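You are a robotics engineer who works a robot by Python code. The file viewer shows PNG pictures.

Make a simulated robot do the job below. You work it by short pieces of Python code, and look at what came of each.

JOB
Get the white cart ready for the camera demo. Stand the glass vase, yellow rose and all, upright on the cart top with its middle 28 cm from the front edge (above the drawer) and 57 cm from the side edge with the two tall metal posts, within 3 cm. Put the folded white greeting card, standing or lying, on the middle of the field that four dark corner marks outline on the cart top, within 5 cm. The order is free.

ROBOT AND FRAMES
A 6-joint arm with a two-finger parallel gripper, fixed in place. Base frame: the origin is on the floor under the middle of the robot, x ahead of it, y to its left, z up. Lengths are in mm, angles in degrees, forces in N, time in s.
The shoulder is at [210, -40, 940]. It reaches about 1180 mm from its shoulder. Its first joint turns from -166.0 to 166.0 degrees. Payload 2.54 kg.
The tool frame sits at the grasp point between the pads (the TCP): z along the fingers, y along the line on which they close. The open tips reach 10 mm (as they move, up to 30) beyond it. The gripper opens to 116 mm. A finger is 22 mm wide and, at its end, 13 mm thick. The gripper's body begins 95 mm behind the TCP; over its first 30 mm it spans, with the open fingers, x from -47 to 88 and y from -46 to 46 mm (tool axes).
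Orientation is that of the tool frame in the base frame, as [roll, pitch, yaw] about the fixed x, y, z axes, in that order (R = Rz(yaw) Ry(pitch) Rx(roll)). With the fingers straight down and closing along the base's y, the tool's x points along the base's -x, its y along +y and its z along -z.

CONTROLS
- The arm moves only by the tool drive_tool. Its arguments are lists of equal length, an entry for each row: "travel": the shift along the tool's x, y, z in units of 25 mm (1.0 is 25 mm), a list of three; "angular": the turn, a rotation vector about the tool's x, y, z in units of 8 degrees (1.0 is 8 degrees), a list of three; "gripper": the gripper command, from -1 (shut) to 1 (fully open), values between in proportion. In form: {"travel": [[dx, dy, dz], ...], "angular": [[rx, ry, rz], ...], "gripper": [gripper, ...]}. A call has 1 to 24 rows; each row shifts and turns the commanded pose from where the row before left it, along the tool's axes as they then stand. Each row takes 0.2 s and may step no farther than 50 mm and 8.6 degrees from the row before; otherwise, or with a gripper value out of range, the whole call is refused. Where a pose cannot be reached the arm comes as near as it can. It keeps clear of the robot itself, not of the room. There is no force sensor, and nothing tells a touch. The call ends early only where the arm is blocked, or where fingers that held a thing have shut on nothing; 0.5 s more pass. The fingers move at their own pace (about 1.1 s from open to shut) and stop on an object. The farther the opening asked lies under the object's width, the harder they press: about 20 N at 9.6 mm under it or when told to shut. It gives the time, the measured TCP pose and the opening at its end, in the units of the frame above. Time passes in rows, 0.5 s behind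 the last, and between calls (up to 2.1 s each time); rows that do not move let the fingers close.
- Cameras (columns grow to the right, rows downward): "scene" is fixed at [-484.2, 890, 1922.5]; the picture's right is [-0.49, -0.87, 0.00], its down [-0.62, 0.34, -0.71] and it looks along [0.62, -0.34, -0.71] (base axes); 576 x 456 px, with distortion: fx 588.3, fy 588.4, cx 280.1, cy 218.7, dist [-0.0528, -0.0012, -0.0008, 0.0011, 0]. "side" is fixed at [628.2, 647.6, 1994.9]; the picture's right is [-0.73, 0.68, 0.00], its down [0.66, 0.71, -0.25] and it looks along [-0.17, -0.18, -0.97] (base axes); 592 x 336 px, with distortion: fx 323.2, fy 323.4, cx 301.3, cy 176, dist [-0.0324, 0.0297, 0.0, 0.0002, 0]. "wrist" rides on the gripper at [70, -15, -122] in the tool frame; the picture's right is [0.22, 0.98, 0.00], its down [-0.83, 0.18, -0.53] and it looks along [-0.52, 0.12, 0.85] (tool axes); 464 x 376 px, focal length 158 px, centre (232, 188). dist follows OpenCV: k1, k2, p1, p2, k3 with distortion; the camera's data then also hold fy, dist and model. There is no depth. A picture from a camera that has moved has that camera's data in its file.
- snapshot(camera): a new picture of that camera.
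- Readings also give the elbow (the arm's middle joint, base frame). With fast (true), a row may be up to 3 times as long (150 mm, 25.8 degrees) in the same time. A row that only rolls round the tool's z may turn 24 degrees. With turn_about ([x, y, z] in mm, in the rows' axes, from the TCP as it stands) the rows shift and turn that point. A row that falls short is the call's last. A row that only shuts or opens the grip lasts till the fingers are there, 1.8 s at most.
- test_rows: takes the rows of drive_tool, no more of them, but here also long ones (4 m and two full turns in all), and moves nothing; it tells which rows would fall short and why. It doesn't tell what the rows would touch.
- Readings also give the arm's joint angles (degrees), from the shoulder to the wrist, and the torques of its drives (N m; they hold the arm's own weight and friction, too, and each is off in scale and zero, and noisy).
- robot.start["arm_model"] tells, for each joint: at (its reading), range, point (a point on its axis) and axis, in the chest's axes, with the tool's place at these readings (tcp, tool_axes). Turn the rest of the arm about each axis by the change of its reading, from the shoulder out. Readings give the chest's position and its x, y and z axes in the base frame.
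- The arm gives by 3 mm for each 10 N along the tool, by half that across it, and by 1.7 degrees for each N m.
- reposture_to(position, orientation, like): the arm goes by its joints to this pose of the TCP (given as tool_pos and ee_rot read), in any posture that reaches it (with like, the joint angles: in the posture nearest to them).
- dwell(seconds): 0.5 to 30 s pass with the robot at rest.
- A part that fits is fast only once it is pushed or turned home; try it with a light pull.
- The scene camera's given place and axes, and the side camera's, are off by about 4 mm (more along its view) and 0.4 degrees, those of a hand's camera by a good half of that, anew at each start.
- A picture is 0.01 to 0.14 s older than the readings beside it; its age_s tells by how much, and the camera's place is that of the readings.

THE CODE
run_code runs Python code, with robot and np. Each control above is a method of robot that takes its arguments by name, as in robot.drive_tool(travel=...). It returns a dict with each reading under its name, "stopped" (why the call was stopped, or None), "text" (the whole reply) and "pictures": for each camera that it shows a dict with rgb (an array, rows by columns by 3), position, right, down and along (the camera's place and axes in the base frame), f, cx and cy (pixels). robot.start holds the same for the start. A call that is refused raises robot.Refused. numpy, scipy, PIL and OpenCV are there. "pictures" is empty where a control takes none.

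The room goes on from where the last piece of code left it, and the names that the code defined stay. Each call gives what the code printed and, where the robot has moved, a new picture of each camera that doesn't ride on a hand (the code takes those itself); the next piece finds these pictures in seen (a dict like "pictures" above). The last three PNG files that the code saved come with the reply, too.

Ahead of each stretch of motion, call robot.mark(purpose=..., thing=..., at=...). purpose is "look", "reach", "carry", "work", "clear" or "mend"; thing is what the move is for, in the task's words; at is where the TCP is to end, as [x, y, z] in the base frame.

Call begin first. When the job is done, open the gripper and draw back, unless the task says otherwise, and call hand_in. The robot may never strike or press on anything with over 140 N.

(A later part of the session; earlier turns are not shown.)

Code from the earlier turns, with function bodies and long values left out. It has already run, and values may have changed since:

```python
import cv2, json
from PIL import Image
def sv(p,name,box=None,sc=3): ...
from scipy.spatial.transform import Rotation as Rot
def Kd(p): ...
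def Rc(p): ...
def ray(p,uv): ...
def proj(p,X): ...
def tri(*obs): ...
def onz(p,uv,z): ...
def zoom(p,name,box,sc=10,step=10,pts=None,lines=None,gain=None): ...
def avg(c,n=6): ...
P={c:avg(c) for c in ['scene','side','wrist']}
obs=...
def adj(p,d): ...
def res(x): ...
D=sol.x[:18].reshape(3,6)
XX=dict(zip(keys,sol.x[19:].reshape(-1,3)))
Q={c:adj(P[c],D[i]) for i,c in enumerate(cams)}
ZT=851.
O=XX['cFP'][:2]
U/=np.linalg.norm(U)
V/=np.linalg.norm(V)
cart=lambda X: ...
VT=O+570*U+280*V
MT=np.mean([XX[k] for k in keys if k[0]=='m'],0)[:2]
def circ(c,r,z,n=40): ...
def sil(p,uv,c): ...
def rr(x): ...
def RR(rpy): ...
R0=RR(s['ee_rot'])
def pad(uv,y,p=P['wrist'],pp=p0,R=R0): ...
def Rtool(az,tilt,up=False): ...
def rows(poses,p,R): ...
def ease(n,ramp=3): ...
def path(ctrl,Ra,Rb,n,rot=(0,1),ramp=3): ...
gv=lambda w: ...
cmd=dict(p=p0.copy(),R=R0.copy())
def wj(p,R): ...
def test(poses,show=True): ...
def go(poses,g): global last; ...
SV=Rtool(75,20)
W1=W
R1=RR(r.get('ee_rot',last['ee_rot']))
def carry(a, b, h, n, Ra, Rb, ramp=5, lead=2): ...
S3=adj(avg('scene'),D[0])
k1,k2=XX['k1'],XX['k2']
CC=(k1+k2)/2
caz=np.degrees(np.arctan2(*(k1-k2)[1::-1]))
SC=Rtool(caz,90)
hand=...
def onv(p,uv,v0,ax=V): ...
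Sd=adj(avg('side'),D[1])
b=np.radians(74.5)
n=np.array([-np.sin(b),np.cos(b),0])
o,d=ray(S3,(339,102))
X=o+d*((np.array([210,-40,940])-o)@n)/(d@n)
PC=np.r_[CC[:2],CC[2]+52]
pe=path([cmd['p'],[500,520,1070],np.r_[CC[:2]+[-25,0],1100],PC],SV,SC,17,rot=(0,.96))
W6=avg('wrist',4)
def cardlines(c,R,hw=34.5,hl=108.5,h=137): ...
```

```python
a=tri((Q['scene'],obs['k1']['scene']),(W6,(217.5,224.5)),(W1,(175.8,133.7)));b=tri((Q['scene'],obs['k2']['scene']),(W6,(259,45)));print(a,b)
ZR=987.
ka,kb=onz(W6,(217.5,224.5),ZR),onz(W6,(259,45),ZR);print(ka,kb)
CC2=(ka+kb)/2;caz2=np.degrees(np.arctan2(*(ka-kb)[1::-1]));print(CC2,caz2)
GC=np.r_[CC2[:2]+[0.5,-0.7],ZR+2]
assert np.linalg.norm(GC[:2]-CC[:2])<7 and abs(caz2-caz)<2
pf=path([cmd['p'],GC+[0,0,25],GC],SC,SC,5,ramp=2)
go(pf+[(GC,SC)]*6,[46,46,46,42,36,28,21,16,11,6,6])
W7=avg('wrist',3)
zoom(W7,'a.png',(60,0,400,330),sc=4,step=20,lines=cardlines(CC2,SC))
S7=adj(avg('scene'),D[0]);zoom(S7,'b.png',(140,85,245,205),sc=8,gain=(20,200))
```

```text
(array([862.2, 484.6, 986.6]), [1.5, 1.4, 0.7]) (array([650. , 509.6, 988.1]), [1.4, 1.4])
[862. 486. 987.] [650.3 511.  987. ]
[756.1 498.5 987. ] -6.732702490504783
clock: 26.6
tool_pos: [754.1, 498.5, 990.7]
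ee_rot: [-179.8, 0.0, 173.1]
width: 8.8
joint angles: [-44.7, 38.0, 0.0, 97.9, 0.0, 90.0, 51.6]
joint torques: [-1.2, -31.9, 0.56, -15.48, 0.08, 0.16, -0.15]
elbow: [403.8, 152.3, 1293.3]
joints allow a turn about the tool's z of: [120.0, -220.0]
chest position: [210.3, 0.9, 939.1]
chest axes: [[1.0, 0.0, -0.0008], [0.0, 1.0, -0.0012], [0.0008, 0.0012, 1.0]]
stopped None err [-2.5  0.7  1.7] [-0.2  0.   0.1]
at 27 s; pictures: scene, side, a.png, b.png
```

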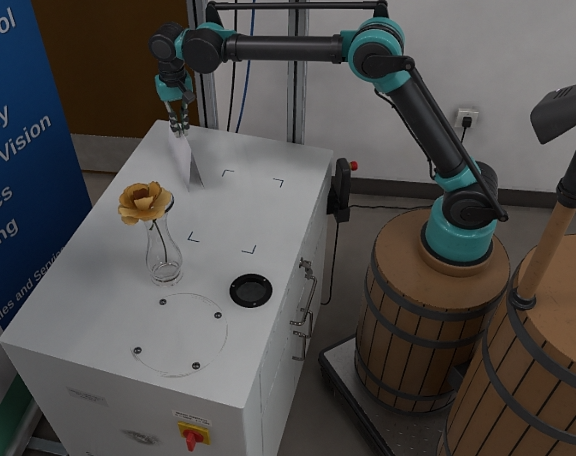

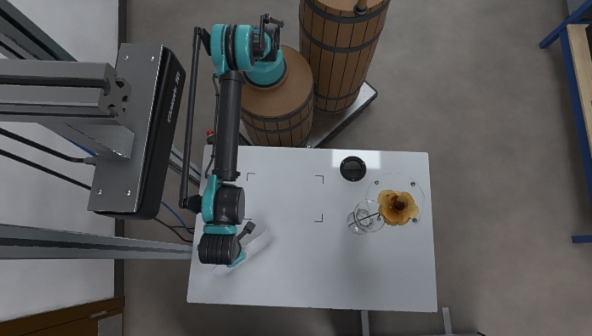

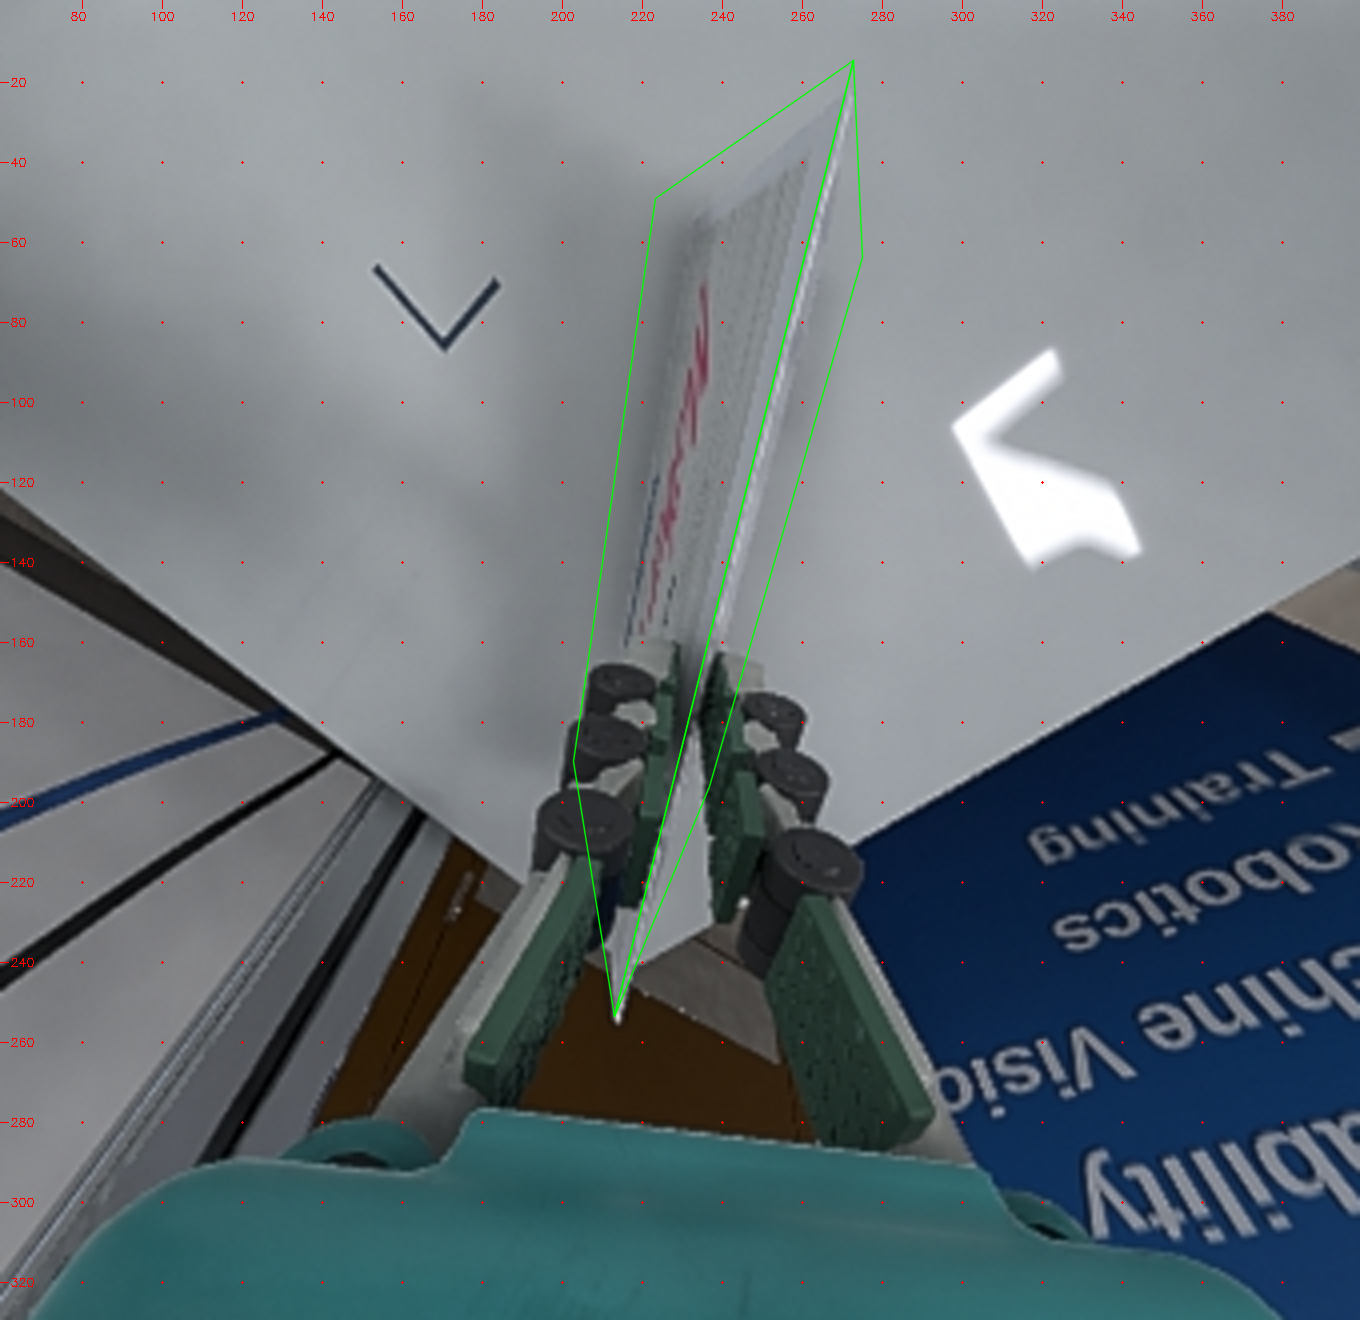

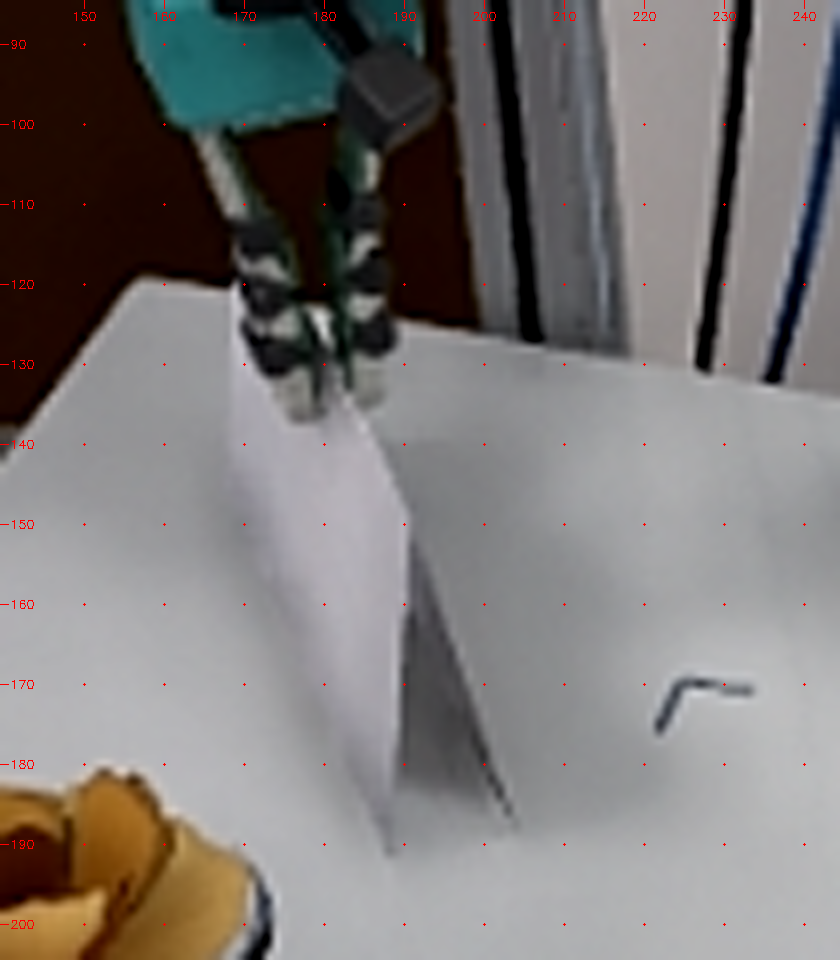

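```python
r=robot.dwell(seconds=0.5);print(r['width'],r['tool_pos'],r['clock'])
W8=avg('wrist',3)
zoom(W8,'a.png',(180,0,300,270),sc=4,step=20)
S8=adj(avg('scene'),D[0]);zoom(S8,'b.png',(140,85,245,205),sc=8,gain=(20,200))
print(onz(S7,(188.3,191.5),ZT),onz(S7,(204.2,188.7),ZT))
```

```text
8.8 [754.1, 498.5, 990.7] 27.1
[654.9 532.  851. ] [644.3 489.9 851. ]
at 27 s; pictures: scene, side, a.png, b.png
```

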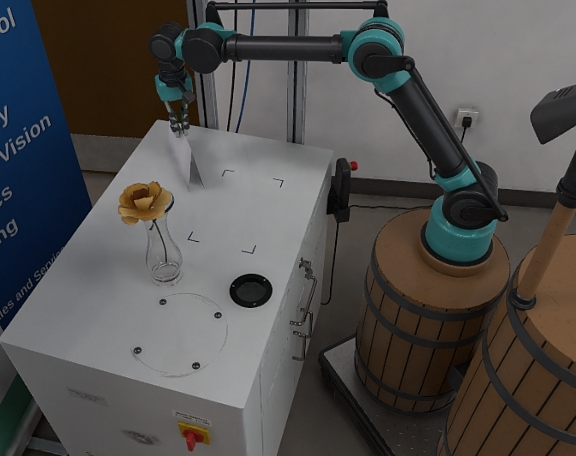

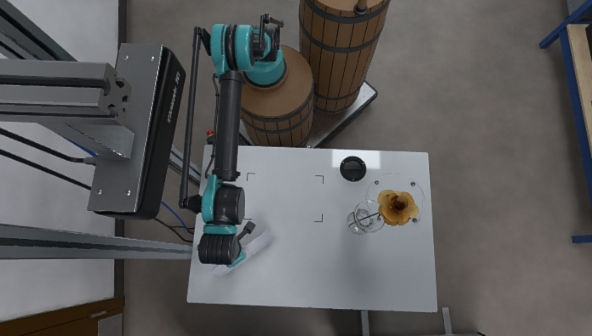

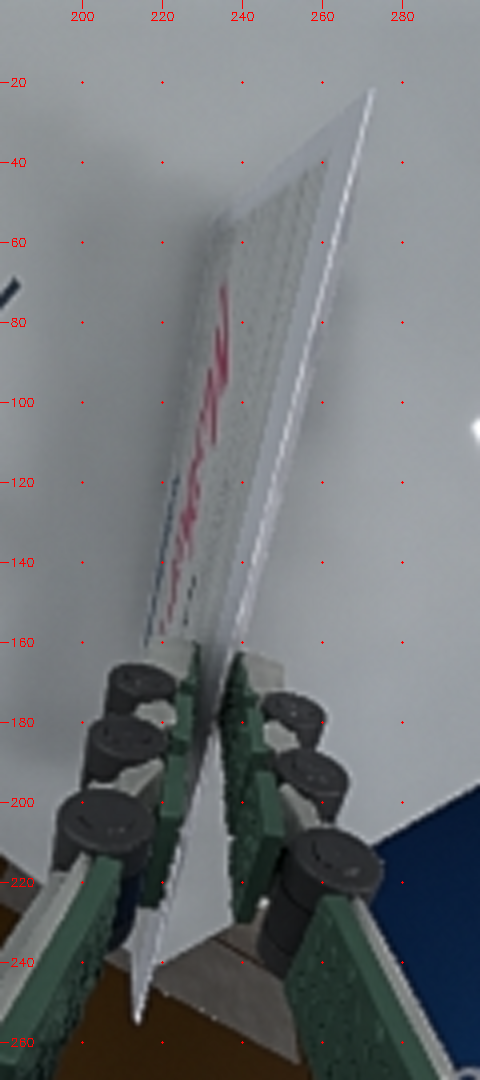

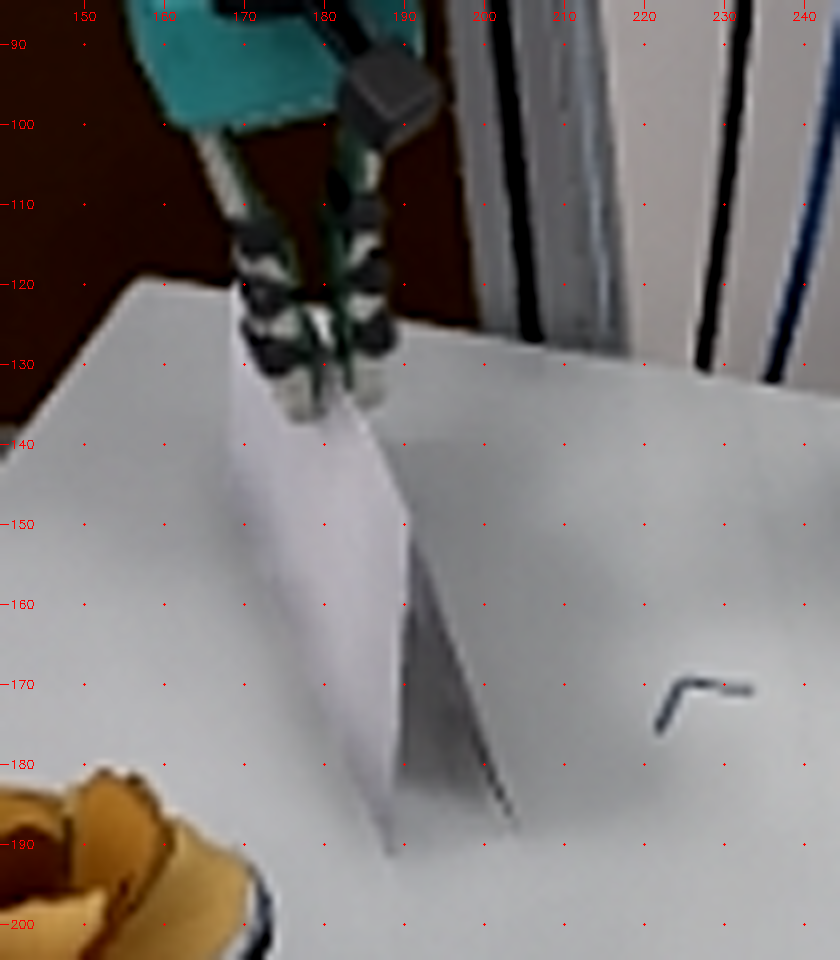

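```python
SD=Rtool(-45,90);GD=np.r_[MT,GC[2]]
robot.mark(purpose='carry',thing='folded white greeting card',at=GD.round(1).tolist())
go(path([cmd['p'],GC+[0,0,12]],SC,SC,3,ramp=1.5),6)
W9=avg('wrist',3)
Image.fromarray(cv2.resize(np.hstack([W8['rgb'][:280,150:310],W9['rgb'][:280,150:310]]),None,fx=4,fy=4,interpolation=cv2.INTER_CUBIC)).save('a.png')
S9=adj(avg('scene'),D[0]);zoom(S9,'b.png',(140,85,245,205),sc=8,gain=(20,200))
```

```text
clock: 28.4
tool_pos: [753.5, 498.7, 1001.0]
ee_rot: [-179.8, -0.2, 173.0]
width: 7.0
joint angles: [-44.7, 37.8, 0.0, 96.2, 0.0, 90.2, 51.6]
joint torques: [-0.77, -32.83, 0.29, -16.17, 0.09, 0.15, -0.15]
elbow: [405.6, 152.7, 1289.3]
joints allow a turn about the tool's z of: [120.0, -220.0]
chest position: [210.3, 1.0, 939.1]
chest axes: [[1.0, 0.0, -0.0009], [0.0, 1.0, -0.0013], [0.0009, 0.0013, 1.0]]
stopped None err [-3.1  0.9  0. ] [-0.2  0.2 -0. ]
at 28 s; pictures: scene, side, a.png, b.png
```

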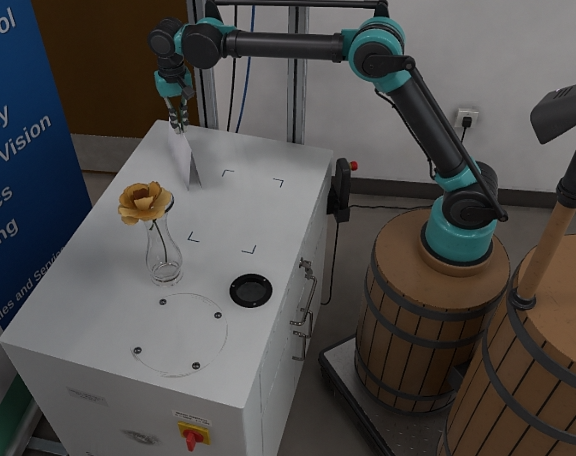

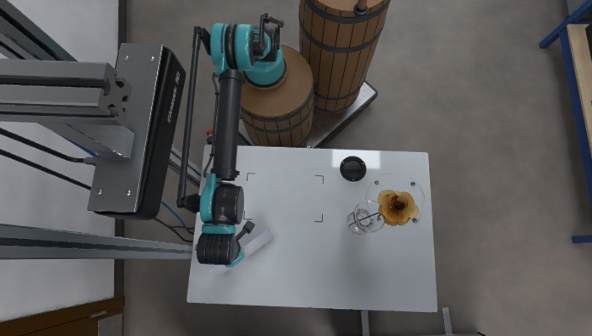

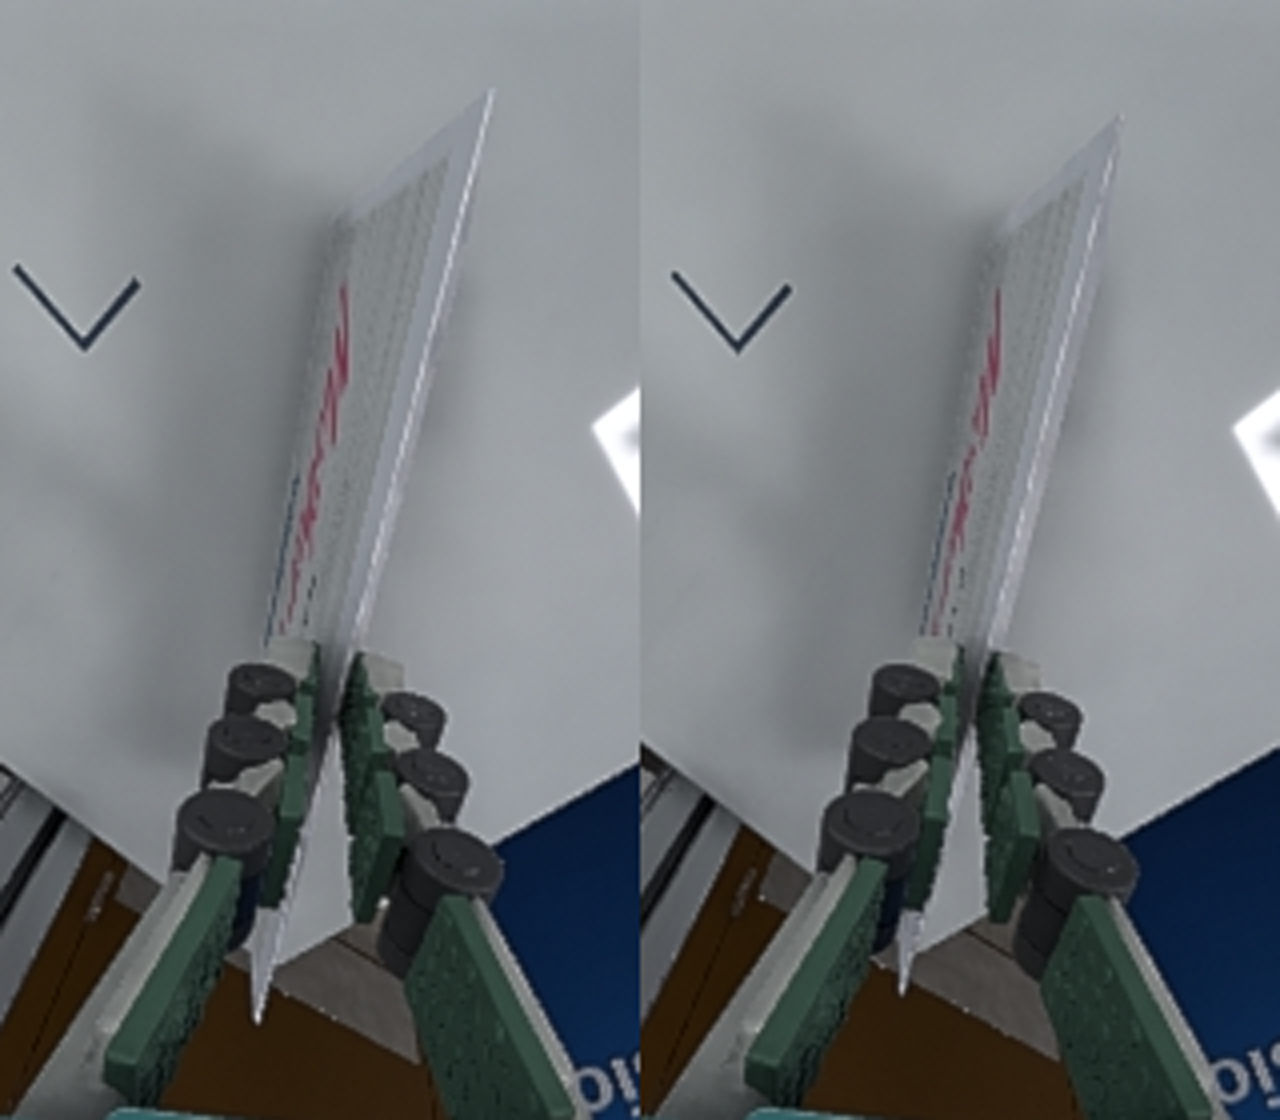

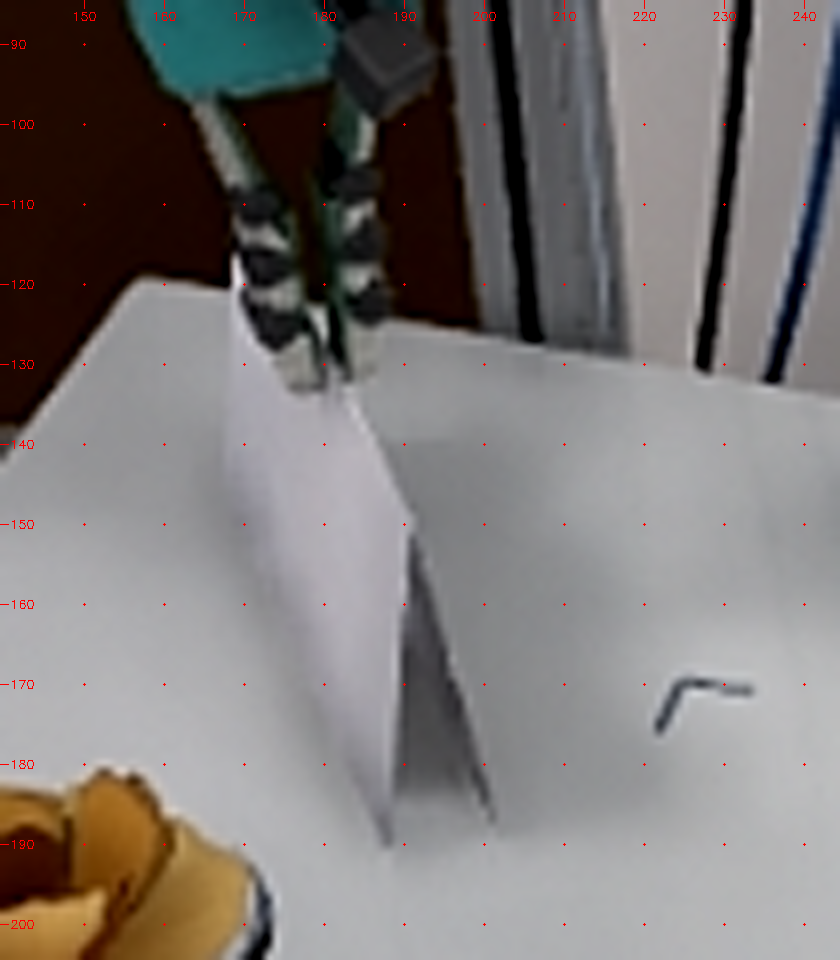

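```python
W9=avg('wrist',8);S9=adj(avg('scene',8),D[0])
zoom(W9,'a.png',(195,140,270,260),sc=10,gain=(20,200))
zoom(W9,'b.png',(215,15,290,110),sc=10,gain=(100,200))
zoom(S9,'c.png',(160,120,215,200),sc=14,gain=(60,200))
```

```text
at 28 s; pictures: a.png, b.png, c.png
```

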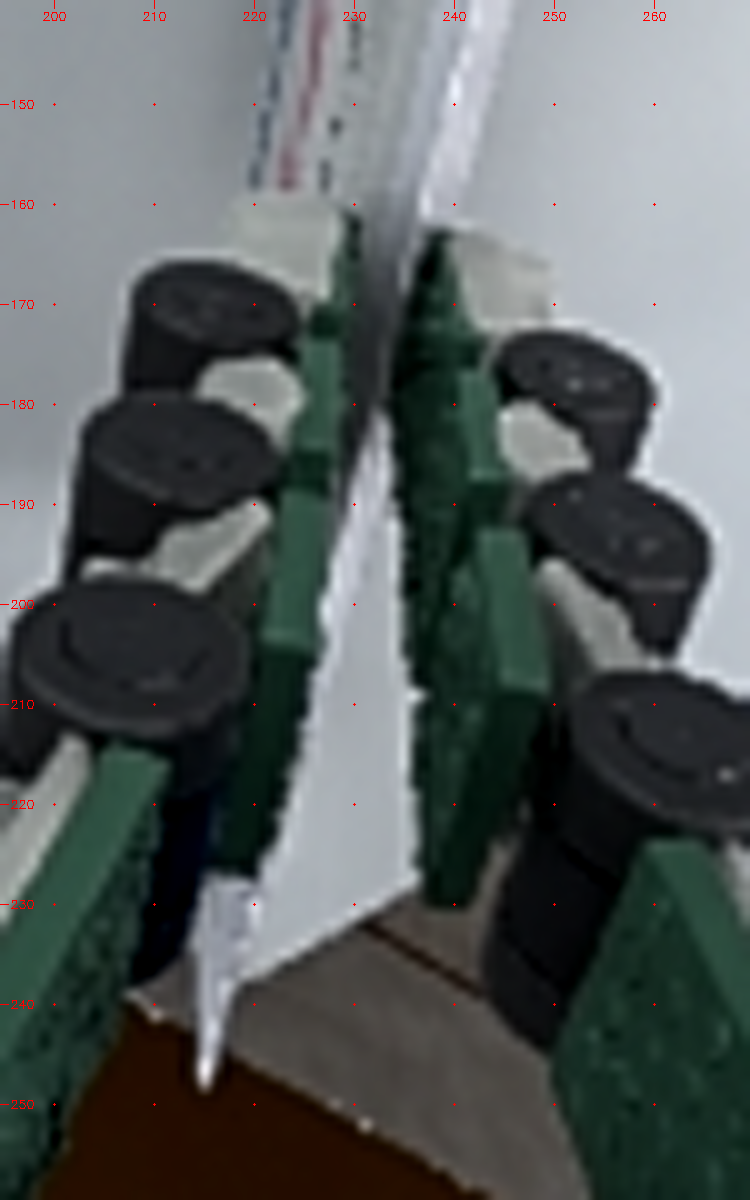

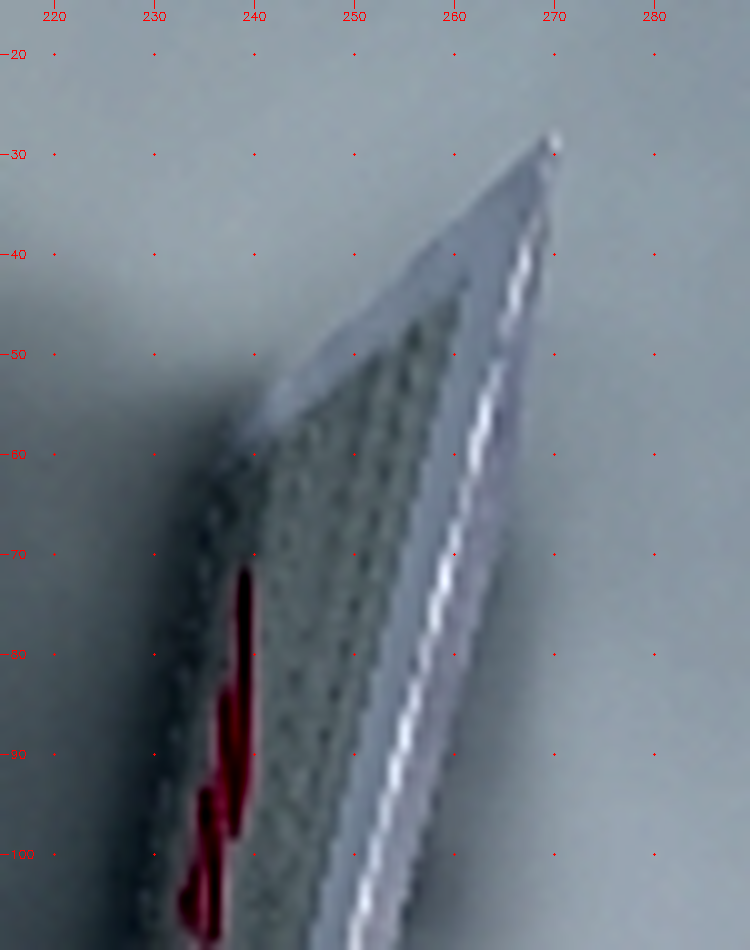

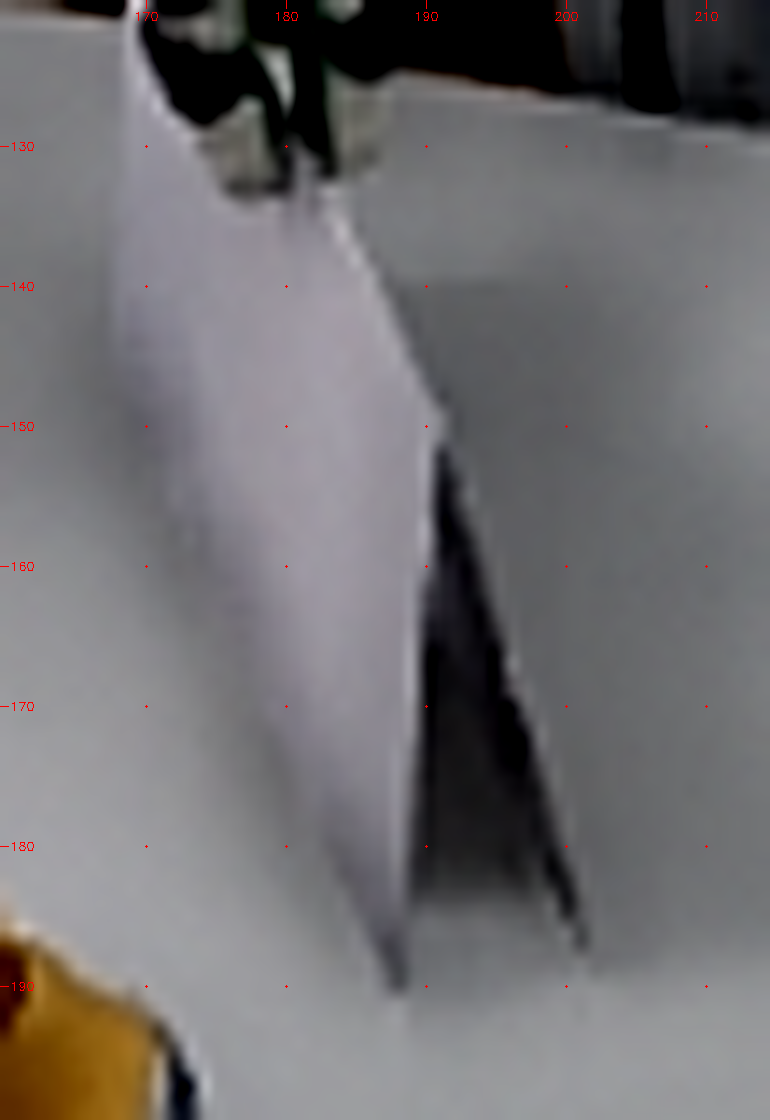

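```python
CT=dict(position=np.array([70,-15,-122.]),f=158.2,cx=232.,cy=188.)
Rm=RR(last['ee_rot'])
for a in['right','down','along']: CT[a]=np.mean([R.T@w[a] for R,w in[(R0,P['wrist']),(R1,W1),(Rm,W9)]],0)
def ridge(a,b,Ln=210):
    A,B=onz(CT,a,0),onz(CT,b,0);k=Ln/np.linalg.norm(A-B);o=CT['position'];return o+(A-o)*k,o+(B-o)*k
print('W6',ridge((259,45),(217.5,224.5)));print('W8',ridge((272.7,21.3),(213.7,255.7)));print('W9',ridge((270.2,27.5),(215.1,248.8)))
print('tips',pad((230.5,160.5),-3.5,CT,np.zeros(3),np.eye(3)),pad((237.5,162),3.5,CT,np.zeros(3),np.eye(3)))
def onx(uv,x): o,v=ray(CT,uv);return o+v*(x-o[0])/v[0]
print(onx((230.5,160.5),11),onx((237.5,162),11),onx((225.5,204),11),onx((245.5,208),11))
print('feet',onz(S9,(188,190.8),ZT),onz(S9,(201.7,188.5),ZT))
```

```text
W6 (array([104.2,   0.2,  51.5]), array([-105.8,    1.1,   51.5]))
W8 (array([104.5,  -0.2,  -1.7]), array([-105.5,    0.6,   -1.7]))
W9 (array([104.6,   0.5,   8.3]), array([-105.4,    1.4,    8.3]))
tips [10.6 -3.5 24.7] [10.9  3.5 23.7]
[11.  -3.6 23.6] [11.   3.5 23.5] [ 11.   -6.1 -45.9] [ 11.    6.5 -46.4]
feet [657.8 531.6 851. ] [648.3 495.5 851. ]
at 28 s; pictures: none, as the robot has not moved
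```

```python
robot.mark(purpose='mend',thing='folded white greeting card',at=cmd['p'].round(1).tolist())
go([(cmd['p'],SC)],0)
W10=avg('wrist',4);S10=adj(avg('scene',4),D[0])
zoom(W10,'a.png',(180,0,300,270),sc=5,step=10)
zoom(S10,'b.png',(140,85,245,205),sc=8,gain=(20,200))
```

```text
clock: 29.2
tool_pos: [754.7, 499.0, 1002.2]
ee_rot: [-179.7, -0.2, 173.0]
width: 1.1
joint angles: [-44.6, 37.8, 0.0, 96.2, 0.0, 90.3, 51.5]
joint torques: [-1.27, -32.21, 0.57, -16.07, 0.05, 0.2, -0.22]
elbow: [405.6, 152.7, 1289.3]
joints allow a turn about the tool's z of: [120.0, -220.0]
chest position: [210.3, 1.0, 939.1]
chest axes: [[1.0, 0.0, -0.0009], [0.0, 1.0, -0.0013], [0.0009, 0.0013, 1.0]]
stopped None err [-1.9  1.2  1.2] [-0.3  0.2 -0. ]
at 29 s; pictures: scene, side, a.png, b.png
```

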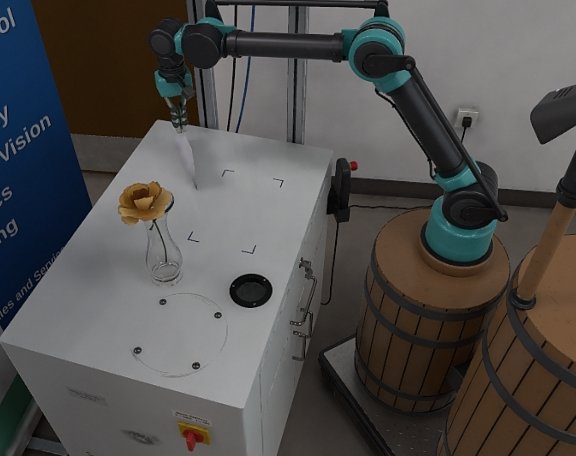

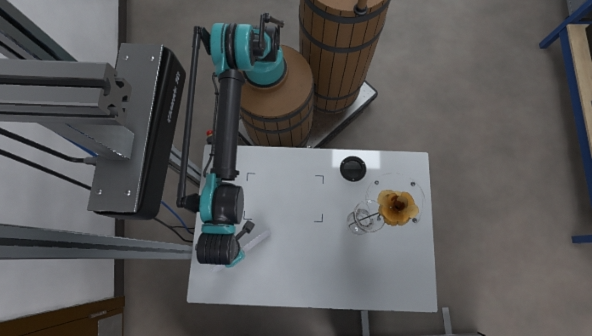

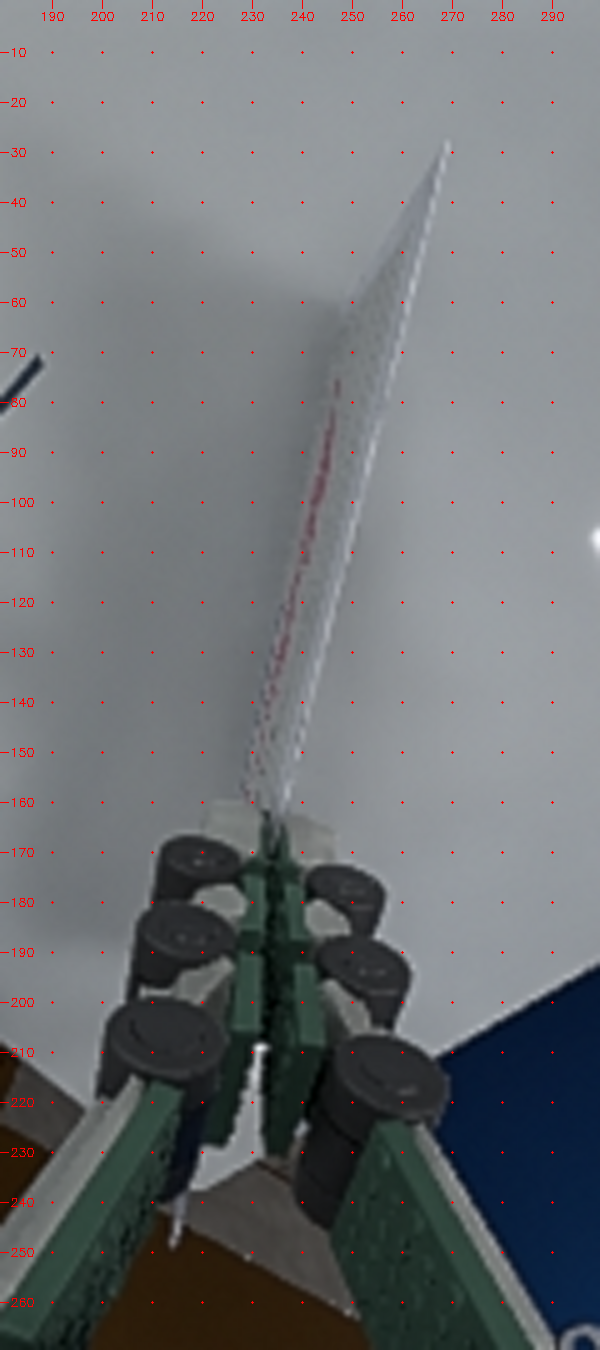

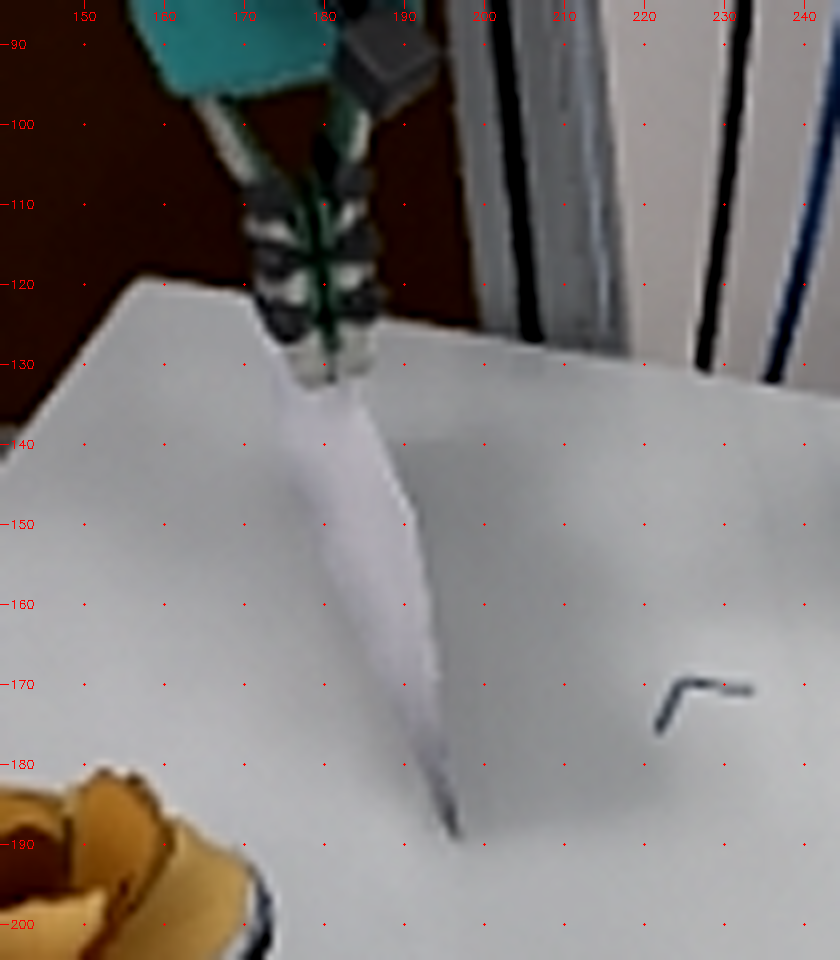

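```python
print(ridge((269.3,27.5),(214,249.3)))
U3=np.r_[U,0];V3=np.r_[V,0];Z=np.array([0,0,1.])
LB=151.   # TCP to the card's free edge
def Rcard(yaw,lean): return Rtool(yaw,90)@Rot.from_euler('x',lean,degrees=True).as_matrix()
SL=Rcard(135,45);print(np.array2string(SL,precision=2))
Bp=np.r_[MT,ZT]+73*V3
GL=Bp+4*Z-LB*SL[:,2];print(GL,cart(GL))
n=23;a=cmd['p'].copy()
e=np.r_[0,0,ease(n-2,3)];up=np.r_[ease(5,2),np.ones(n-5)];dn=np.r_[np.zeros(n-8),ease(8,3)]
pg=[]
for i in range(n):
    lean=45*e[i];R=Rcard(caz+(135-caz)*e[i],lean)
    hb=(a[2]-ZT-LB)*(1-up[i])+28*up[i]-24*dn[i]
    pg.append((np.r_[a[:2]+(GL[:2]-a[:2])*e[i],ZT+hb+LB*np.cos(np.radians(lean))],R))
test(pg)
cc=np.array([[x,0,z] for x in(-105,105) for z in(8,151)])
print([ (round(min(cart(q)[0] for q in p+cc@R.T)),round(float(np.min(np.linalg.norm((p+cc@R.T)[:,:2]-VT,axis=1)))),round(float((p+cc@R.T)[:,2].min()-ZT))) for p,R in pg])
low=Bp-135*V3+46*Z
test(pg[::2]+[(low,SL),(low-45*V3,SL),(low-90*V3+130*Z,SL)],False)
```

```text
(array([104.3,  -0.1,   7.6]), array([-105.7,    0.1,    7.6]))
[[ 0.71 -0.5   0.5 ]
 [-0.71 -0.5   0.5 ]
 [-0.   -0.71 -0.71]]
[507.9 420.8 961.8] [309.8 155.5]
n 23 max 16.5 8.08 every row is in reach
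[ 756.6  497.8 1003.1] [-44.5 766.9 308.1  -0.   90.   51.5]
[ 756.6  497.8 1011. ] [-44.5 766.9 316.   -0.   90.   51.5]
[ 754.9  497.3 1020. ] [-44.7 766.3 325.   -0.2  90.2  50.6]
[ 746.8  494.8 1027.8] [-45.3 763.2 332.7  -1.2  91.3  46.6]
[ 733.9  490.8 1029.6] [-46.4 757.1 334.   -3.1  92.7  40.3]
[ 720.4  486.6 1029. ] [-47.7 748.6 332.4  -5.4  93.7  33.8]
[ 706.8  482.4 1028.1] [-49.1 738.  330.1  -8.   94.2  27.4]
[ 693.3  478.2 1027. ] [-50.7 725.  327.1 -10.7  94.2  21.1]
[ 679.7  474.  1025.6] [-52.3 709.6 323.4 -13.4  93.6  14.9]
[ 666.2  469.8 1023.9] [-53.9 691.8 318.9 -16.2  92.6   8.9]
[ 652.6  465.6 1021.9] [-55.5 671.7 313.8 -18.8  91.    3. ]
[ 639.   461.4 1019.7] [-57.2 649.3 308.  -21.2  88.9  -2.8]
[ 625.5  457.2 1017.2] [-58.8 625.  301.5 -23.5  86.3  -8.4]
[ 611.9  453.  1014.5] [-60.2 598.9 294.4 -25.4  83.3 -13.9]
[ 598.4  448.8 1011.5] [-61.6 571.2 286.6 -26.9  79.8 -19.3]
[ 584.8  444.7 1007.7] [-62.8 542.4 277.6 -27.9  75.8 -24.8]
[ 571.3  440.5 1001.6] [-63.7 512.9 265.8 -28.5  71.5 -30.4]
[557.7 436.3 993.7] [-64.3 483.1 251.9 -28.2  66.7 -36.4]
[544.2 432.1 985.3] [-64.5 453.6 237.2 -27.1  61.6 -42.8]
[530.6 427.9 976.7] [-64.2 425.  221.9 -24.8  56.4 -50.2]
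[517.7 423.9 968.3] [-63.5 399.3 206.8 -21.   51.3 -58.4]
[509.7 421.4 963. ] [-62.8 384.3 197.2 -17.7  48.3 -64.4]
[507.9 420.8 961.8] [-62.6 381.1 195.  -16.8  47.6 -65.8]
[(105, 302, 1), (105, 302, 9), (107, 302, 18), (113, 303, 26), (124, 306, 28), (136, 311, 28), (149, 319, 28), (161, 329, 28), (175, 339, 28), (189, 350, 28), (177, 340, 28), (165, 316, 28), (155, 292, 28), (148, 269, 28), (144, 247, 28), (142, 227, 27), (145, 210, 25), (151, 197, 20), (160, 189, 16), (174, 186, 12), (190, 171, 7), (202, 159, 5), (205, 157, 4)]
n 15 max 137.5 16.24 every row is in reach
at 29 s; pictures: scene, side
```

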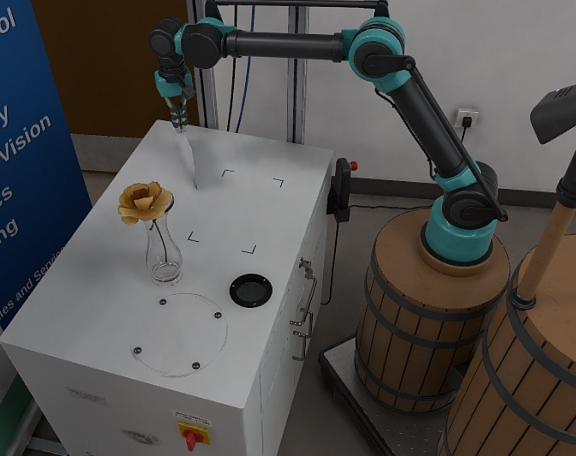

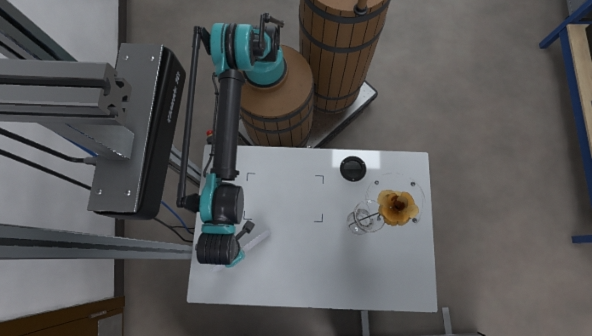

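```python
robot.mark(purpose='carry',thing='folded white greeting card',at=GL.round(1).tolist())
go(pg,0)
W11=avg('wrist',4);S11=adj(avg('scene',4),D[0]);D11=adj(avg('side',4),D[1])
CL=[GL+cc[[0,1,3,2,0]]@SL.T]
zoom(W11,'a.png',(100,0,380,290),sc=4,step=20)
zoom(S11,'b.png',(150,130,320,270),sc=7,lines=CL,gain=(20,200))
zoom(D11,'c.png',(220,140,350,260),sc=8,lines=CL,gain=(20,200))
```

```text
clock: 34.8
tool_pos: [506.0, 422.1, 962.6]
ee_rot: [-135.2, -0.1, -45.0]
width: 1.1
joint angles: [-63.0, -3.5, 0.0, 128.7, -17.2, 47.9, -65.4]
joint torques: [-0.92, -11.39, 0.49, -14.19, -0.34, -1.0, -0.24]
elbow: [196.8, -63.2, 1384.3]
joints allow a turn about the tool's z of: [230.0, -100.0]
chest position: [211.2, 1.5, 939.1]
chest axes: [[1.0, 0.0, -0.0006], [0.0, 1.0, -0.0005], [0.0006, 0.0005, 1.0]]
stopped None err [-1.9  1.3  0.8] [-0.2  0.1 -0. ]
at 35 s; pictures: scene, side, a.png, b.png, c.png
```

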